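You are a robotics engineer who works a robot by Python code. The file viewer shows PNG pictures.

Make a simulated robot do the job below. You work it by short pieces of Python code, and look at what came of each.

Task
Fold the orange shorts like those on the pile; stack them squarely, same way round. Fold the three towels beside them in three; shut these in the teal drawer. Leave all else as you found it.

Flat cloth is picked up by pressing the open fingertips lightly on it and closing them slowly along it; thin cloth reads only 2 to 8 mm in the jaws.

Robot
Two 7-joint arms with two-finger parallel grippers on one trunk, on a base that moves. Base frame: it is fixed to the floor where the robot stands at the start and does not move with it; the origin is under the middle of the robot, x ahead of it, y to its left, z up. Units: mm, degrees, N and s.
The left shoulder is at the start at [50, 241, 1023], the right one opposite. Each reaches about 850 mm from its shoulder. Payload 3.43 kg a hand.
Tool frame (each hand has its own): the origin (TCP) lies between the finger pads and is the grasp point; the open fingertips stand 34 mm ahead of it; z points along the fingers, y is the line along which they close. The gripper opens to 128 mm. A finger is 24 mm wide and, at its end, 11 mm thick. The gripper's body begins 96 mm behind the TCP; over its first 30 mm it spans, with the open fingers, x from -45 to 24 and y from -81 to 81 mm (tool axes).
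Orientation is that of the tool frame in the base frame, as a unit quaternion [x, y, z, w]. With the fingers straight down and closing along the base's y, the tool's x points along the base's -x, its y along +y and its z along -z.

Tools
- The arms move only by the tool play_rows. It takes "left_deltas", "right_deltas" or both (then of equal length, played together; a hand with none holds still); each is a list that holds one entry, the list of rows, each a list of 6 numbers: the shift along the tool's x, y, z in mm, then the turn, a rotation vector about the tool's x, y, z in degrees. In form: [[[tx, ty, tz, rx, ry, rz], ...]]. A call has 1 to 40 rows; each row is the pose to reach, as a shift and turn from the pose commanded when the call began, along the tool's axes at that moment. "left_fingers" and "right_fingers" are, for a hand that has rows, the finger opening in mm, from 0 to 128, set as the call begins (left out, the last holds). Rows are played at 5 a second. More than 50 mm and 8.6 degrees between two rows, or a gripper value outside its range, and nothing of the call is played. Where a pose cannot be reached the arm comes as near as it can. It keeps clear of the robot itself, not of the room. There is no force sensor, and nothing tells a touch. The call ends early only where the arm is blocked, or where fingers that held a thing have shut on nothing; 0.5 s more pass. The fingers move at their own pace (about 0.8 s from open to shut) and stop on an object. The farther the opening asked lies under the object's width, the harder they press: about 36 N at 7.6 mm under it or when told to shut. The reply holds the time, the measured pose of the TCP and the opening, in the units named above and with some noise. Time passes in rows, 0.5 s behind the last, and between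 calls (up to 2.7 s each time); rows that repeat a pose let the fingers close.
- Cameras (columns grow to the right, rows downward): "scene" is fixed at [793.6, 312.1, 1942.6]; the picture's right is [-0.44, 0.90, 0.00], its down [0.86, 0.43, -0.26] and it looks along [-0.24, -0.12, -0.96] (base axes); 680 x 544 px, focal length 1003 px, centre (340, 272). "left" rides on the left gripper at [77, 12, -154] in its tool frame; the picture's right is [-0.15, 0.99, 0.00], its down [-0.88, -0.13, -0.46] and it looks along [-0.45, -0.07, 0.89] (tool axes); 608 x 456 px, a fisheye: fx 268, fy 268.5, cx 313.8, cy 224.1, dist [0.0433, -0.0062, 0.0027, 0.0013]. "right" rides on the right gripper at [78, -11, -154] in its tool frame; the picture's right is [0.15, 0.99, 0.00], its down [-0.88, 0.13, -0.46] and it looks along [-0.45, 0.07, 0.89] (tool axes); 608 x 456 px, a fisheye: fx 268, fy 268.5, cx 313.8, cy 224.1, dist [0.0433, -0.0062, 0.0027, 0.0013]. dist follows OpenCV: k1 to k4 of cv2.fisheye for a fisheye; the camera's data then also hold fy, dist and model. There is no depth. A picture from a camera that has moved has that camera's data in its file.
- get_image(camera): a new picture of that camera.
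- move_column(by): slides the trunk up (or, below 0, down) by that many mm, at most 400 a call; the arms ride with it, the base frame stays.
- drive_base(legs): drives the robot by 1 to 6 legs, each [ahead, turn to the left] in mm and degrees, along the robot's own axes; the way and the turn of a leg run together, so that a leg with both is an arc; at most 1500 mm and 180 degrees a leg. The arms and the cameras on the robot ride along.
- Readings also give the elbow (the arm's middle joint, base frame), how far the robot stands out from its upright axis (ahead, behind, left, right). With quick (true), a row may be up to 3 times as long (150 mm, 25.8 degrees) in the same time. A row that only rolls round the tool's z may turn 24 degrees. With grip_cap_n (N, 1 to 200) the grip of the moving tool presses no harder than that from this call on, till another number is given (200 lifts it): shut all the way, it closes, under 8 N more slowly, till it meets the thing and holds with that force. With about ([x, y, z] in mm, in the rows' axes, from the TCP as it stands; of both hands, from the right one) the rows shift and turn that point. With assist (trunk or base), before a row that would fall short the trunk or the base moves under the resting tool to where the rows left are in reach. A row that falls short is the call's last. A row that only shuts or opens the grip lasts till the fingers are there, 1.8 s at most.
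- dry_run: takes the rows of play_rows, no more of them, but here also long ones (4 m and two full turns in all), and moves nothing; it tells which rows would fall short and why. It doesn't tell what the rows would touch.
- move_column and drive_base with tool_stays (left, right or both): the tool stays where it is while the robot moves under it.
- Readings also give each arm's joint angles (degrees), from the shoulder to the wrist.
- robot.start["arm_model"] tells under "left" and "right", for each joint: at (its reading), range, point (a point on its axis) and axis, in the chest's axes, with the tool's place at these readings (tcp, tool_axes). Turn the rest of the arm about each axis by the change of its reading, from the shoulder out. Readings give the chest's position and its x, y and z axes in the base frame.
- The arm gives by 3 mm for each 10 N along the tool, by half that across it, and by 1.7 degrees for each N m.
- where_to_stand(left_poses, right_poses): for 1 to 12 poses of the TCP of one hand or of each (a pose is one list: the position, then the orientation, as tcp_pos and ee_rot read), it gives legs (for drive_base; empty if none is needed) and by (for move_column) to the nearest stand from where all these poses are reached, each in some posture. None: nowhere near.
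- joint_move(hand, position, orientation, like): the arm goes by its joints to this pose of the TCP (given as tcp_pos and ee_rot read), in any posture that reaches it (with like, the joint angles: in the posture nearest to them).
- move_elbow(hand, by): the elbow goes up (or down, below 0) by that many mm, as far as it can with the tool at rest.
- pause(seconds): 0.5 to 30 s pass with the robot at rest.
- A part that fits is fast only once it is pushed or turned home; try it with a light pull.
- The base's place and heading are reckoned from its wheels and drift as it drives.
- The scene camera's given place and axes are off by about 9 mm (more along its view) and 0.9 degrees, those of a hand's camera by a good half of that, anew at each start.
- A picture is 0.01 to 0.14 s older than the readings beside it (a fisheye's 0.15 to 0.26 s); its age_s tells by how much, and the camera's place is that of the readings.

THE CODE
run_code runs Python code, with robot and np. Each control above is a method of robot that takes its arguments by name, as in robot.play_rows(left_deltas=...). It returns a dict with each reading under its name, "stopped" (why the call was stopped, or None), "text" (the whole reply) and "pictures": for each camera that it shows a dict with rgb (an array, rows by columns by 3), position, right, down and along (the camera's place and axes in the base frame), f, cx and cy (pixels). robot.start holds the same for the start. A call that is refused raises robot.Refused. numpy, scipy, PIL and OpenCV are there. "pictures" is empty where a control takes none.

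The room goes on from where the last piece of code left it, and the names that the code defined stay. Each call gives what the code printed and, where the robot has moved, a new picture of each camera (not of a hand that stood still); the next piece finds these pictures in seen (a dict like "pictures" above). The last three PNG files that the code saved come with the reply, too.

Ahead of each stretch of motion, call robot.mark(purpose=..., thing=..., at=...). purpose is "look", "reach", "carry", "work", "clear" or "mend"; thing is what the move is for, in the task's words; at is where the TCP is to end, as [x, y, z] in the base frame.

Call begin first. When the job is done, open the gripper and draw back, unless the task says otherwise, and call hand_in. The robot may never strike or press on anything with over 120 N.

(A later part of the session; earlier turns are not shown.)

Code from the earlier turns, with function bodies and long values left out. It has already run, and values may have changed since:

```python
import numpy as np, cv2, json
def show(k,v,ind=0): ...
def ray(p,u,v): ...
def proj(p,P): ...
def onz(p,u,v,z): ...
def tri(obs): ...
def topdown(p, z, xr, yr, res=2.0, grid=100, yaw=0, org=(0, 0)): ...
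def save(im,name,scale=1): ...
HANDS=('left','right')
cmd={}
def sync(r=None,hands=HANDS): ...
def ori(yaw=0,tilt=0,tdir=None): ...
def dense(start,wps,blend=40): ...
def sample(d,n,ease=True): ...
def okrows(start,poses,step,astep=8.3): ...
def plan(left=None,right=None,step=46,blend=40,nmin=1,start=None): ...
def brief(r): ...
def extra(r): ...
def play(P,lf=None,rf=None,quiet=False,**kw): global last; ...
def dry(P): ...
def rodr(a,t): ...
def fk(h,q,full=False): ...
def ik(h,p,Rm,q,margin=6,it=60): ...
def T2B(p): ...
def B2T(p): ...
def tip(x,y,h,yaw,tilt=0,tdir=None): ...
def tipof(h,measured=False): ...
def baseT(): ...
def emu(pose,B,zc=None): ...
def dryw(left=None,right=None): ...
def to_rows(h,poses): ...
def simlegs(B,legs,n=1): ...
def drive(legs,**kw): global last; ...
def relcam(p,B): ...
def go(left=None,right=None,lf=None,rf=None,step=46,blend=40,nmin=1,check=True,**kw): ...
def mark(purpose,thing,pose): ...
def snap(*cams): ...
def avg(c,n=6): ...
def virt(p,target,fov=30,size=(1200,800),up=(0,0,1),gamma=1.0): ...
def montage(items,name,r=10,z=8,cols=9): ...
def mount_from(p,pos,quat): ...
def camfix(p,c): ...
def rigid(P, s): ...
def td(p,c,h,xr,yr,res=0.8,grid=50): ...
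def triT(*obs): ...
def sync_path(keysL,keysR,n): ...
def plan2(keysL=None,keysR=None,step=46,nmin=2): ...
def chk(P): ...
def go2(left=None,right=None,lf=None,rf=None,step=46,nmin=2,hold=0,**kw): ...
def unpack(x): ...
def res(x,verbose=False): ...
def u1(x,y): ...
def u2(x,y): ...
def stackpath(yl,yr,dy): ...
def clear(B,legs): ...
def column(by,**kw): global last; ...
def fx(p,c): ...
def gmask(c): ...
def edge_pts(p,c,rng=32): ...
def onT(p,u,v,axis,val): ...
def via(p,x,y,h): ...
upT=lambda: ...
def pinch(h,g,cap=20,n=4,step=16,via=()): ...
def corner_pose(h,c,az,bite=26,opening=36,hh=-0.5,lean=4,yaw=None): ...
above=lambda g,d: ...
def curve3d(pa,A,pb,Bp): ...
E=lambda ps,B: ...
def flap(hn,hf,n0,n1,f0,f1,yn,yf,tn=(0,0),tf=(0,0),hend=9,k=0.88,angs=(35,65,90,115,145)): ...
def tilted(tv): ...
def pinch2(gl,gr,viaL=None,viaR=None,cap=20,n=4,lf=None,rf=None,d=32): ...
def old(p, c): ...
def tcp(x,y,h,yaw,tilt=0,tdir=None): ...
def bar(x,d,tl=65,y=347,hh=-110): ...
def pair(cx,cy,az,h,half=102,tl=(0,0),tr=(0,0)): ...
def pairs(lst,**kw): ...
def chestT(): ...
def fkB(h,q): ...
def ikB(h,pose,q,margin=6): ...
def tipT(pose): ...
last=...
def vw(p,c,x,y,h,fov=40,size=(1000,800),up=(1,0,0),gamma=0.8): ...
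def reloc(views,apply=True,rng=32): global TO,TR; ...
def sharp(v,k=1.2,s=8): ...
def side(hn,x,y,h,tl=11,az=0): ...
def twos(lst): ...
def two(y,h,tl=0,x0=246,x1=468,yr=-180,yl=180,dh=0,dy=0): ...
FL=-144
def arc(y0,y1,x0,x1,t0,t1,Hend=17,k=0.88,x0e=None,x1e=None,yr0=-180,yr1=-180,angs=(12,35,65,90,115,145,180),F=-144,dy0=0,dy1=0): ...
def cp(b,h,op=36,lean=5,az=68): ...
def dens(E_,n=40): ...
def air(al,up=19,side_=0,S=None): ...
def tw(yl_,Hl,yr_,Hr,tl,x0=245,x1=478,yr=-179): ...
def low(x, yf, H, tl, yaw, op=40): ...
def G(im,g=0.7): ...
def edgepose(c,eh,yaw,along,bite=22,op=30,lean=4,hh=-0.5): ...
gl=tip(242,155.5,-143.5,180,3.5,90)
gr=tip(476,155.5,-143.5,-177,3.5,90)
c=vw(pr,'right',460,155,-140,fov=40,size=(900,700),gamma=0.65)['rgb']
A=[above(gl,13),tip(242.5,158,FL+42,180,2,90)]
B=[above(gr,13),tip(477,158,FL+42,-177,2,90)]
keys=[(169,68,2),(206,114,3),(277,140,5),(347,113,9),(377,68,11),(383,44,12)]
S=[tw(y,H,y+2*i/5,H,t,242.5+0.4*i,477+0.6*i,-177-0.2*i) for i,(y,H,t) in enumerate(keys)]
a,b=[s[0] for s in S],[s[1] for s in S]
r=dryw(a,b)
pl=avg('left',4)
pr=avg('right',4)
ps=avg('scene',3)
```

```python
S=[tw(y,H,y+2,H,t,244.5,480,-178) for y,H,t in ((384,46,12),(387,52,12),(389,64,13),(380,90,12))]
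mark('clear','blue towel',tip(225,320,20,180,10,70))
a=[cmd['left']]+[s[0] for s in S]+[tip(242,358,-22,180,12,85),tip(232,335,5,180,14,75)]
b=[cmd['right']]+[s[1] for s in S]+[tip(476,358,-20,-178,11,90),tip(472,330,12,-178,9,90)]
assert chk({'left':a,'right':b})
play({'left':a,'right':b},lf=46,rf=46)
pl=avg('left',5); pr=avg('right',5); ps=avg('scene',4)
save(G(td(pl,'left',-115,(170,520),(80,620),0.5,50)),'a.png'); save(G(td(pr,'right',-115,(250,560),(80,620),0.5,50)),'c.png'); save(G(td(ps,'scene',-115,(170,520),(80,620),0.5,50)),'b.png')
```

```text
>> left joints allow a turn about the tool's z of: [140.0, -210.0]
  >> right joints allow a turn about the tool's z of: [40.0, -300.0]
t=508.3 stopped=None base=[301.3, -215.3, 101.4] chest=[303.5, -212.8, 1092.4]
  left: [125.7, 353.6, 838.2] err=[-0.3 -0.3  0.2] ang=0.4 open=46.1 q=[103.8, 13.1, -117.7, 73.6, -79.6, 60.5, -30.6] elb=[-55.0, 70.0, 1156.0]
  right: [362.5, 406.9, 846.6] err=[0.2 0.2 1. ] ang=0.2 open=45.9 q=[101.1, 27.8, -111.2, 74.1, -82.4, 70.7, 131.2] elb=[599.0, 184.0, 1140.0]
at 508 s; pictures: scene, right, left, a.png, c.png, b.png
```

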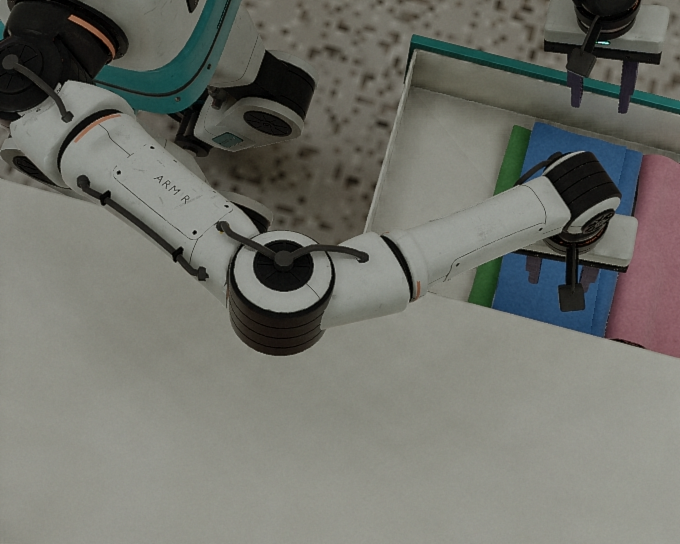

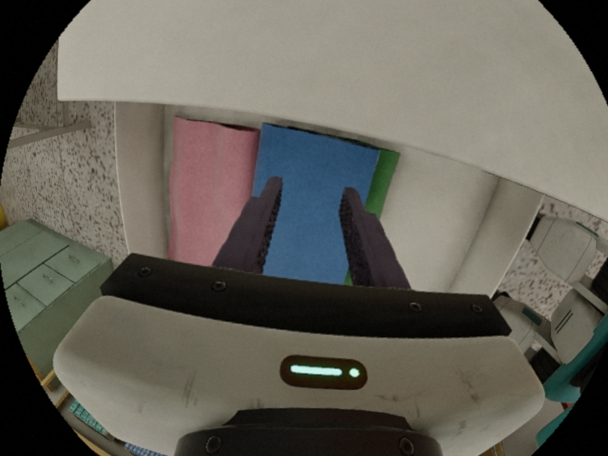

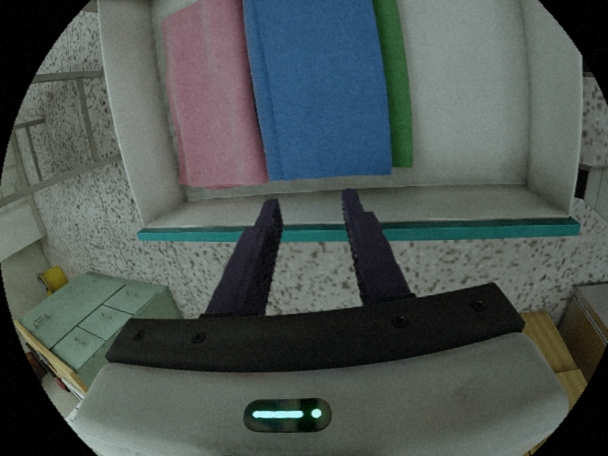

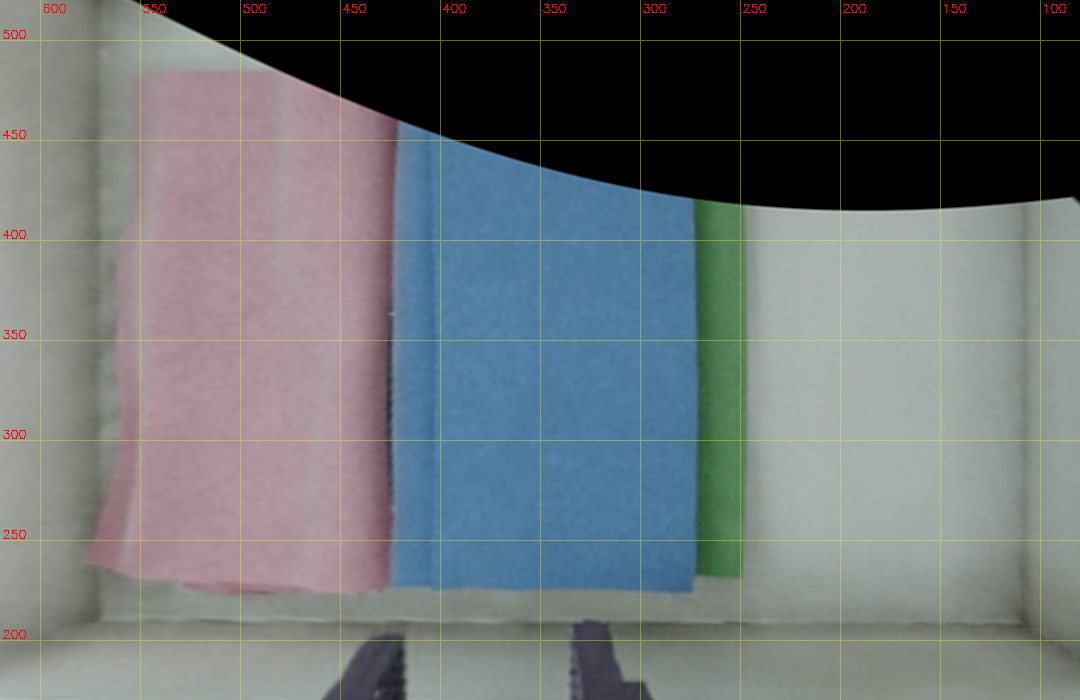

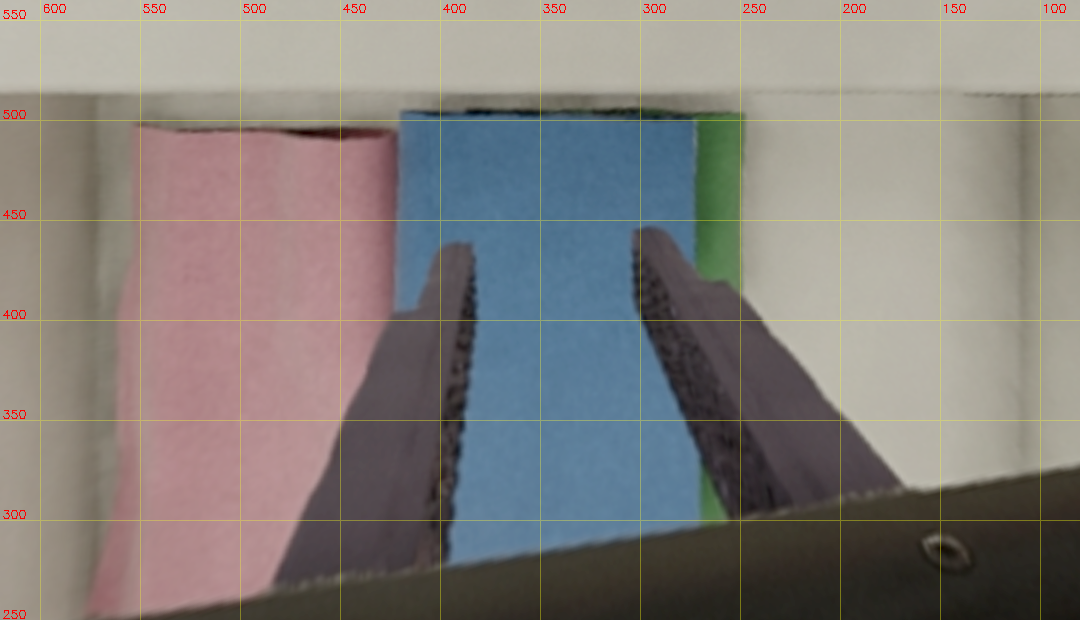

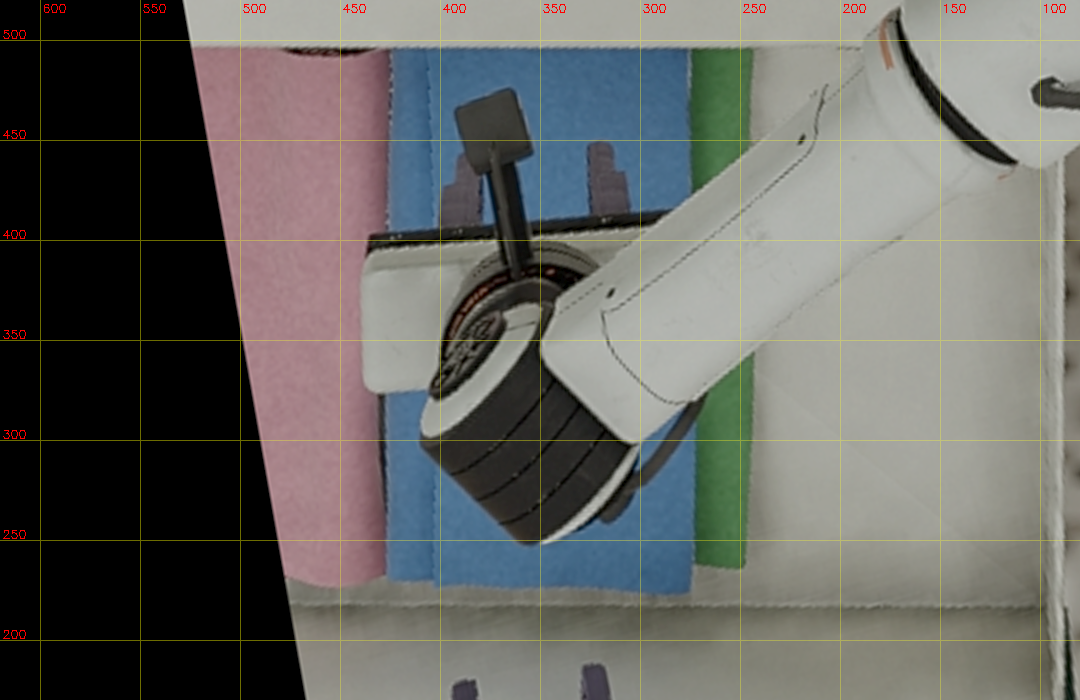

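```python
def pushpose(x,y=275,h=-62,tl=30,td_=45): return tip(x,y,h,180,tl,td_)
def xmax(pose):
    c=np.array([[sx*12,sy*11,34] for sx in (-1,1) for sy in (-1,1)]); return B2T(pose[0]+pose[1].apply(c))[:,0].max()
L=[tip(180,305,12,180,16,60),tip(152,282,-18,180,18,45),pushpose(156,tl=20,td_=35),pushpose(300,tl=25,td_=40),pushpose(420,tl=30,td_=44),pushpose(514,tl=34,td_=46)]
print([round(xmax(p)-tipT(p)[0],1) for p in L])
R=[tip(490,300,60,-178,8,90),tip(560,230,120,-178,5,90)]+[tip(660,130,170,-178,3,90)]*4
r=dryw(L,R)
q=np.array(last['left_joint angles'])
for g in L:
    q,e=ikB('left',g,q); print(q.round(),round(e,1))
pl=avg('left',3); pr=avg('right',3)
reloc([('left',pl),('right',pr)],rng=20,apply=False)
save(G(td(pl,'left',-37,(120,260),(60,640),0.5,20)),'a.png')
```

```text
[np.float64(12.1), np.float64(12.0), np.float64(11.8), np.float64(11.8), np.float64(11.9), np.float64(11.9)]
every row is in reach
[ 107.   27. -119.   89.  -82.   56.  -29.] 0.0
[ 105.   36. -121.   96.  -84.   50.  -32.] 0.1
[  99.   37. -121.   94.  -84.   44.  -34.] 0.1
[  98.   17. -121.   90.  -95.   39.  -11.] 0.0
[  95.   -1. -120.   78. -102.   38.    2.] 0.0
[  90.  -17. -118.   61. -104.   39.    4.] 0.0
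reloc [-24.16 -24.82  13.17] change [-0.88 -7.83 -0.  ] {'x0': (39, -0.1), 'x1': (0, 0.0), 'y0': (0, 0.0), 'y1': (1, -0.3)}
at 508 s; pictures: scene, a.png
```

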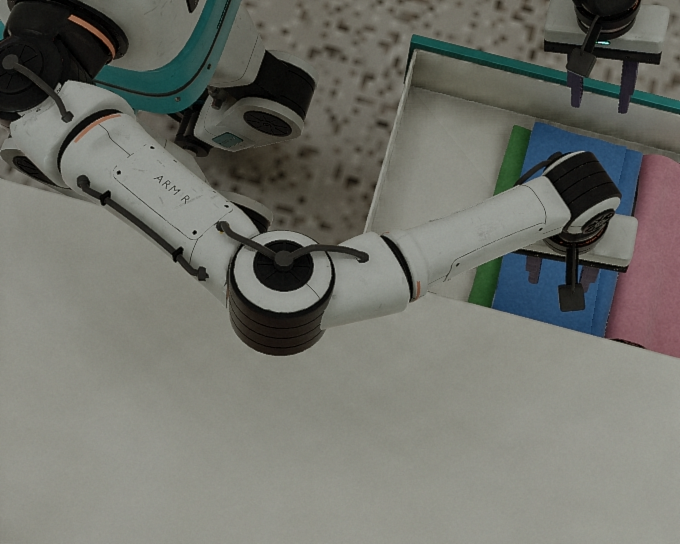

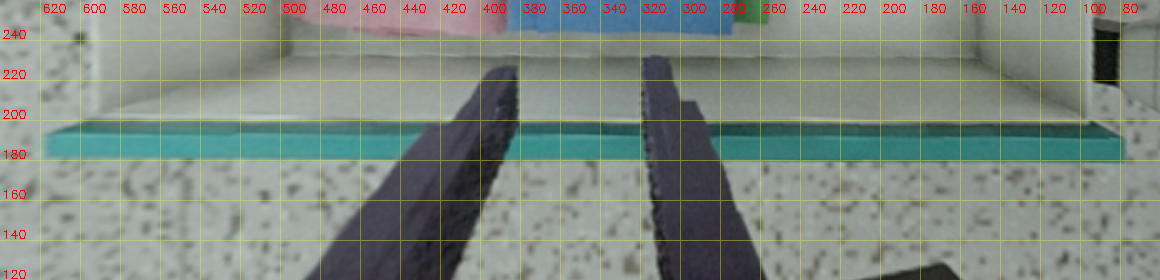

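```python
mark('reach','teal drawer',L[2])
go2(L[:3],R[:3],lf=0,step=44,quiet=True,grip_cap_n=20)
mark('work','teal drawer',L[-1])
go2(left=[L[3],L[4],pushpose(501,tl=33.5,td_=46)],step=24)
pl=avg('left',4); ps=avg('scene',3)
save(G(td(pl,'left',-37,(440,560),(60,640),0.5,20)),'a.png')
print(tipof('left',True))
```

```text
>> left joints allow a turn about the tool's z of: [130.0, -210.0]
  >> right joints allow a turn about the tool's z of: [50.0, -290.0]
  >> left joints allow a turn about the tool's z of: [160.0, -190.0]
t=514.5 stopped=None base=[301.2, -215.4, 101.4] chest=[303.4, -213.0, 1093.0]
  left: [391.3, 349.5, 766.6] err=[-0.9  0.6  0.2] ang=0.4 open=0.0 q=[89.0, -13.7, -116.0, 63.6, -106.3, 41.1, 3.6] elb=[87.0, 96.0, 1079.0]
  right: [589.4, 258.4, 1004.6] err=[-0.7  0.1  0.6] ang=0.2 open=45.9 q=[126.4, 71.6, -105.7, 106.9, -75.2, 102.3, 121.9] elb=[793.0, 37.0, 1158.0]
[500.1 275.9 -61.8]
at 515 s; pictures: scene, right, left, a.png
```

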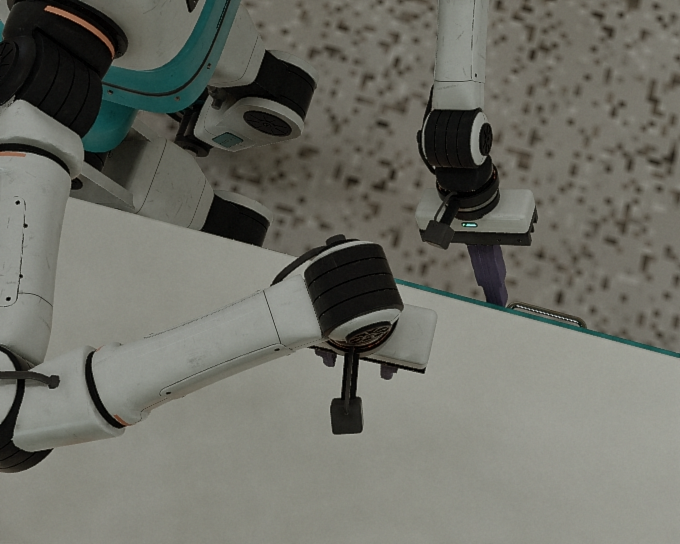

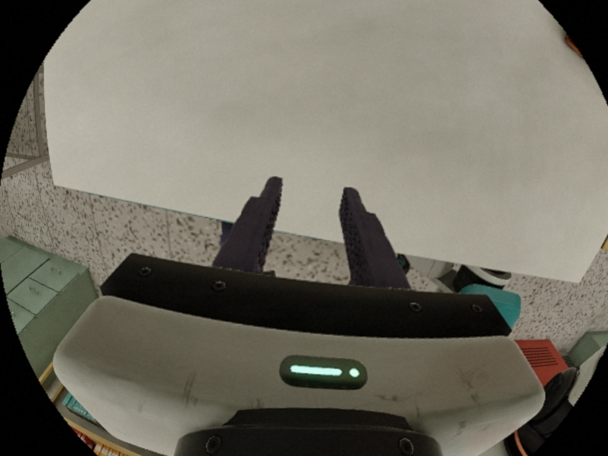

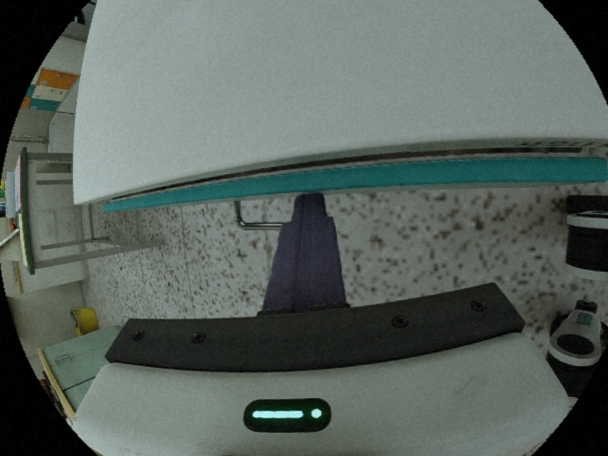

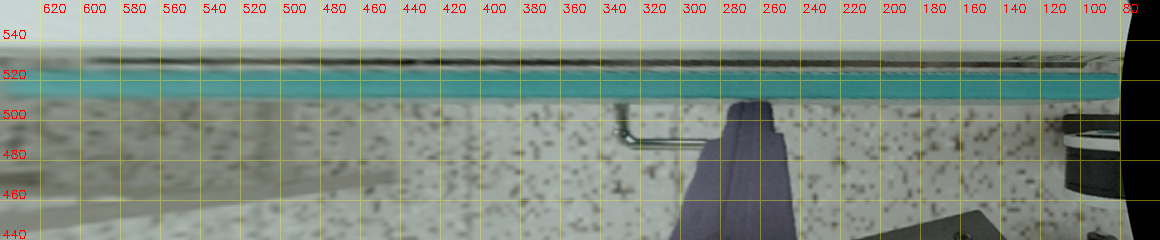

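```python
go2(left=[pushpose(518,tl=34,td_=46)],step=6,quiet=True)
print(tipof('left',True)-tipof('left'))
pl=avg('left',4); ps=avg('scene',3)
save(G(td(pl,'left',-37,(470,570),(180,400),0.2,10)),'a.png'); save(G(td(ps,'scene',-108.5,(440,540),(200,480),0.25,10)),'b.png')
```

```text
>> left joints allow a turn about the tool's z of: [40.0, -190.0]
[-2.9  1.   0.2]
at 516 s; pictures: scene, left, a.png, b.png
```

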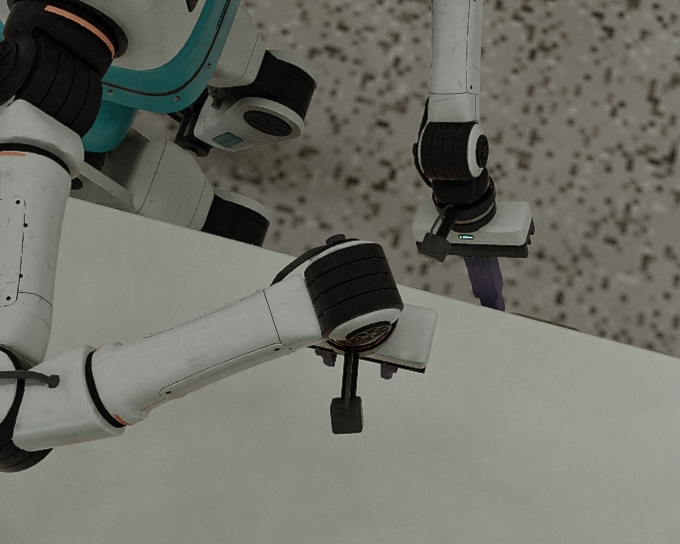

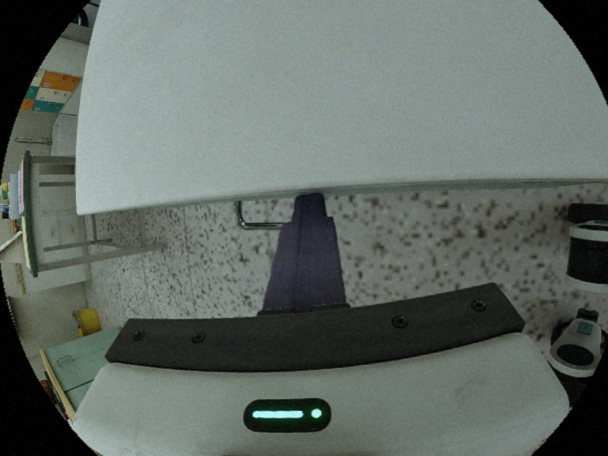

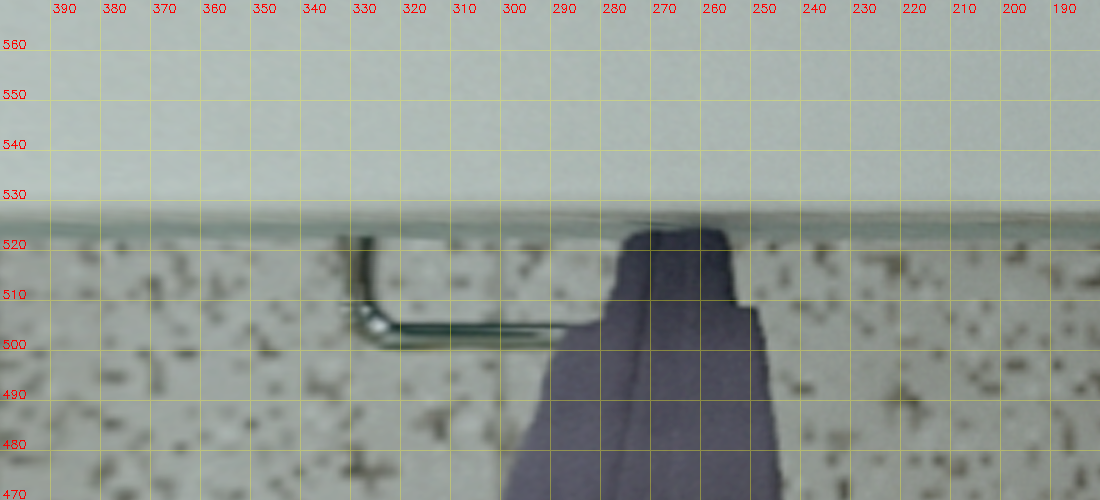

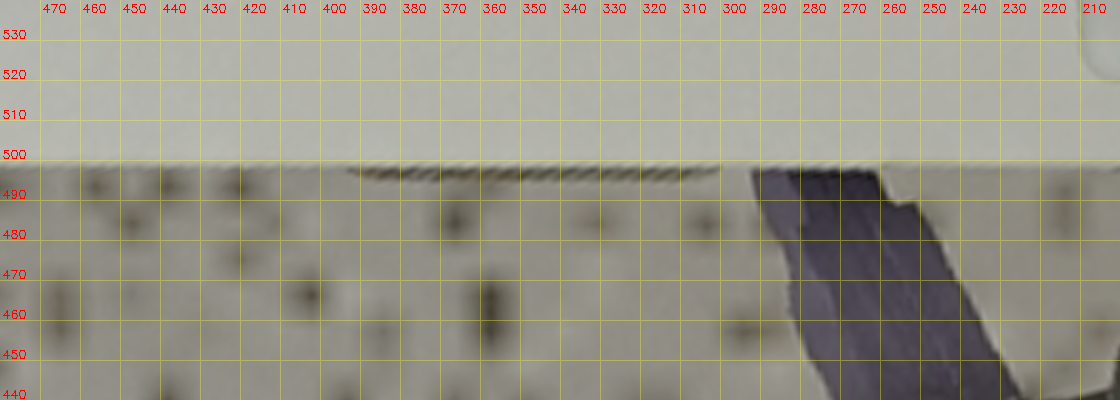

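```python
end=tip(370,215,110,180,22,45)
mark('clear','teal drawer',end)
go2(left=[pushpose(485,y=270,h=-52,tl=33,td_=46)],step=24,quiet=True)
go2(left=[tip(425,245,20,180,27,45),end],lf=60,step=44,grip_cap_n=200)
ps=avg('scene',5); pl=avg('left',4); pr=avg('right',4)
s0=robot.start['pictures']['scene']['rgb']
crop=lambda im: np.array(im)[285:355,490:620]
save(np.vstack([G(crop(s0)),G(crop(ps['rgb']))]),'a.png',7)
save(np.hstack([G(s0),G(ps['rgb'])]),'b.png',1)
save(G(pl['rgb']),'c.png',2)
```

```text
>> left joints allow a turn about the tool's z of: [180.0, -200.0]
  >> left joints allow a turn about the tool's z of: [160.0, -180.0]
t=518.2 stopped=None base=[301.2, -215.4, 101.4] chest=[303.5, -212.9, 1091.5]
  left: [280.5, 265.6, 941.6] err=[-0.7 -0.3  0.1] ang=0.3 open=60.5 q=[112.9, 9.8, -103.8, 94.2, -82.6, 62.3, -3.7] elb=[-33.0, 61.0, 1207.0]
  right: [589.6, 258.4, 1004.5] err=[-0.5  0.1  0.5] ang=0.2 open=45.9 q=[129.0, 71.3, -108.5, 106.8, -74.5, 101.6, 121.7] elb=[792.0, 36.0, 1160.0]
at 518 s; pictures: scene, left, a.png, b.png, c.png
```

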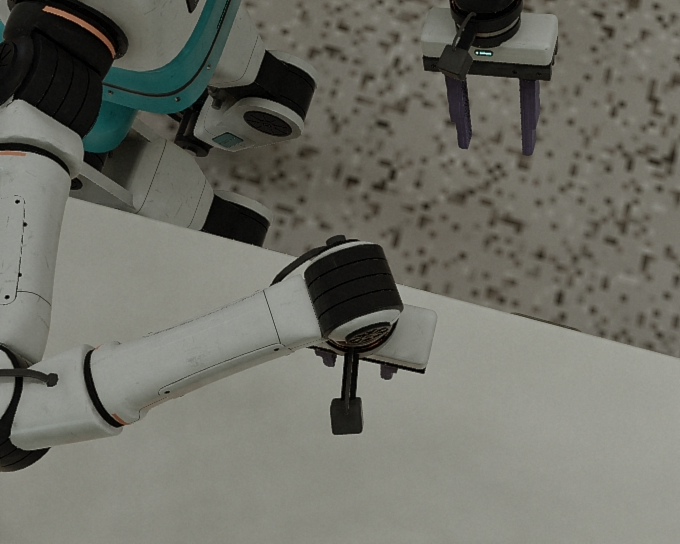

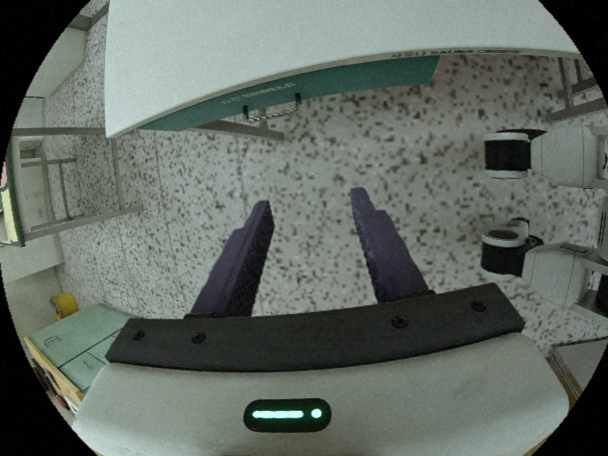

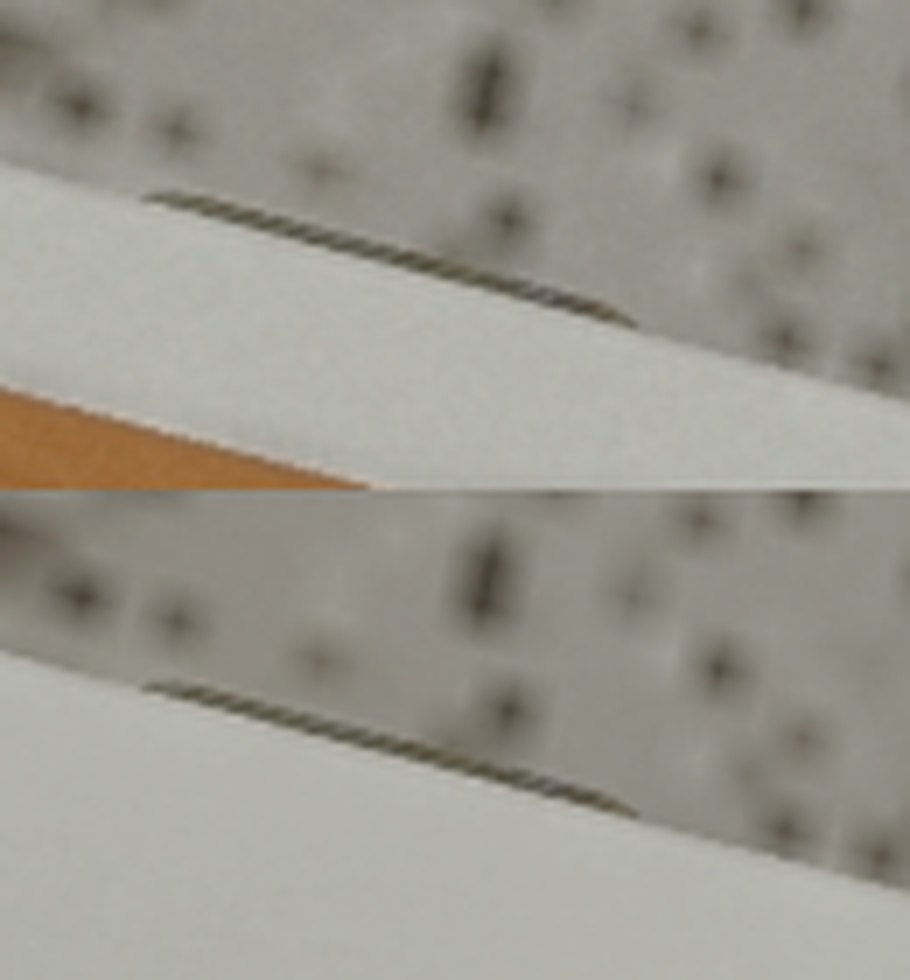

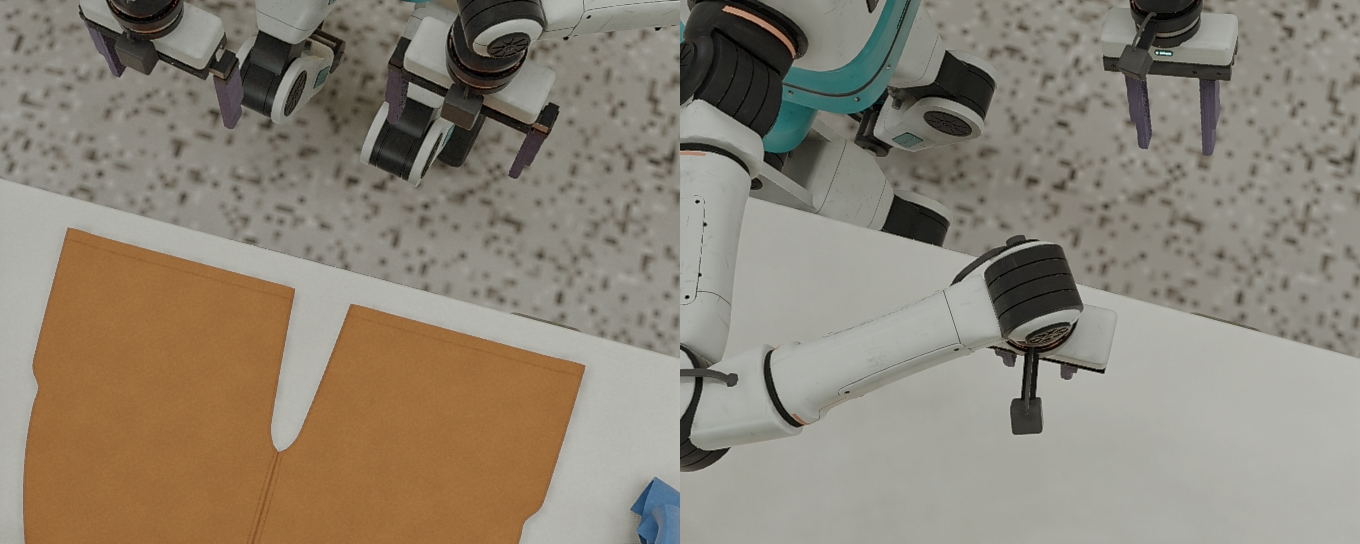

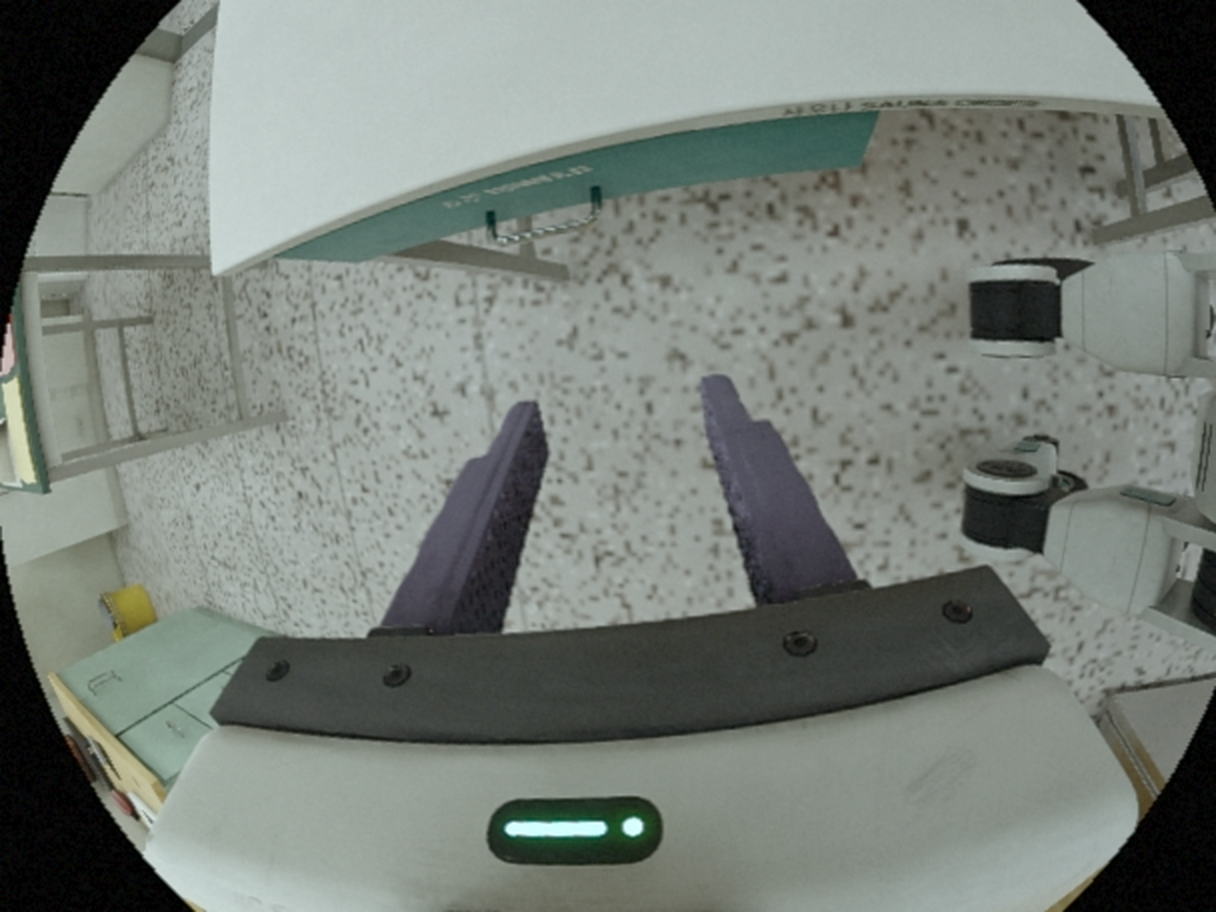

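Request:
hand_in()

```text
Handed in.
```

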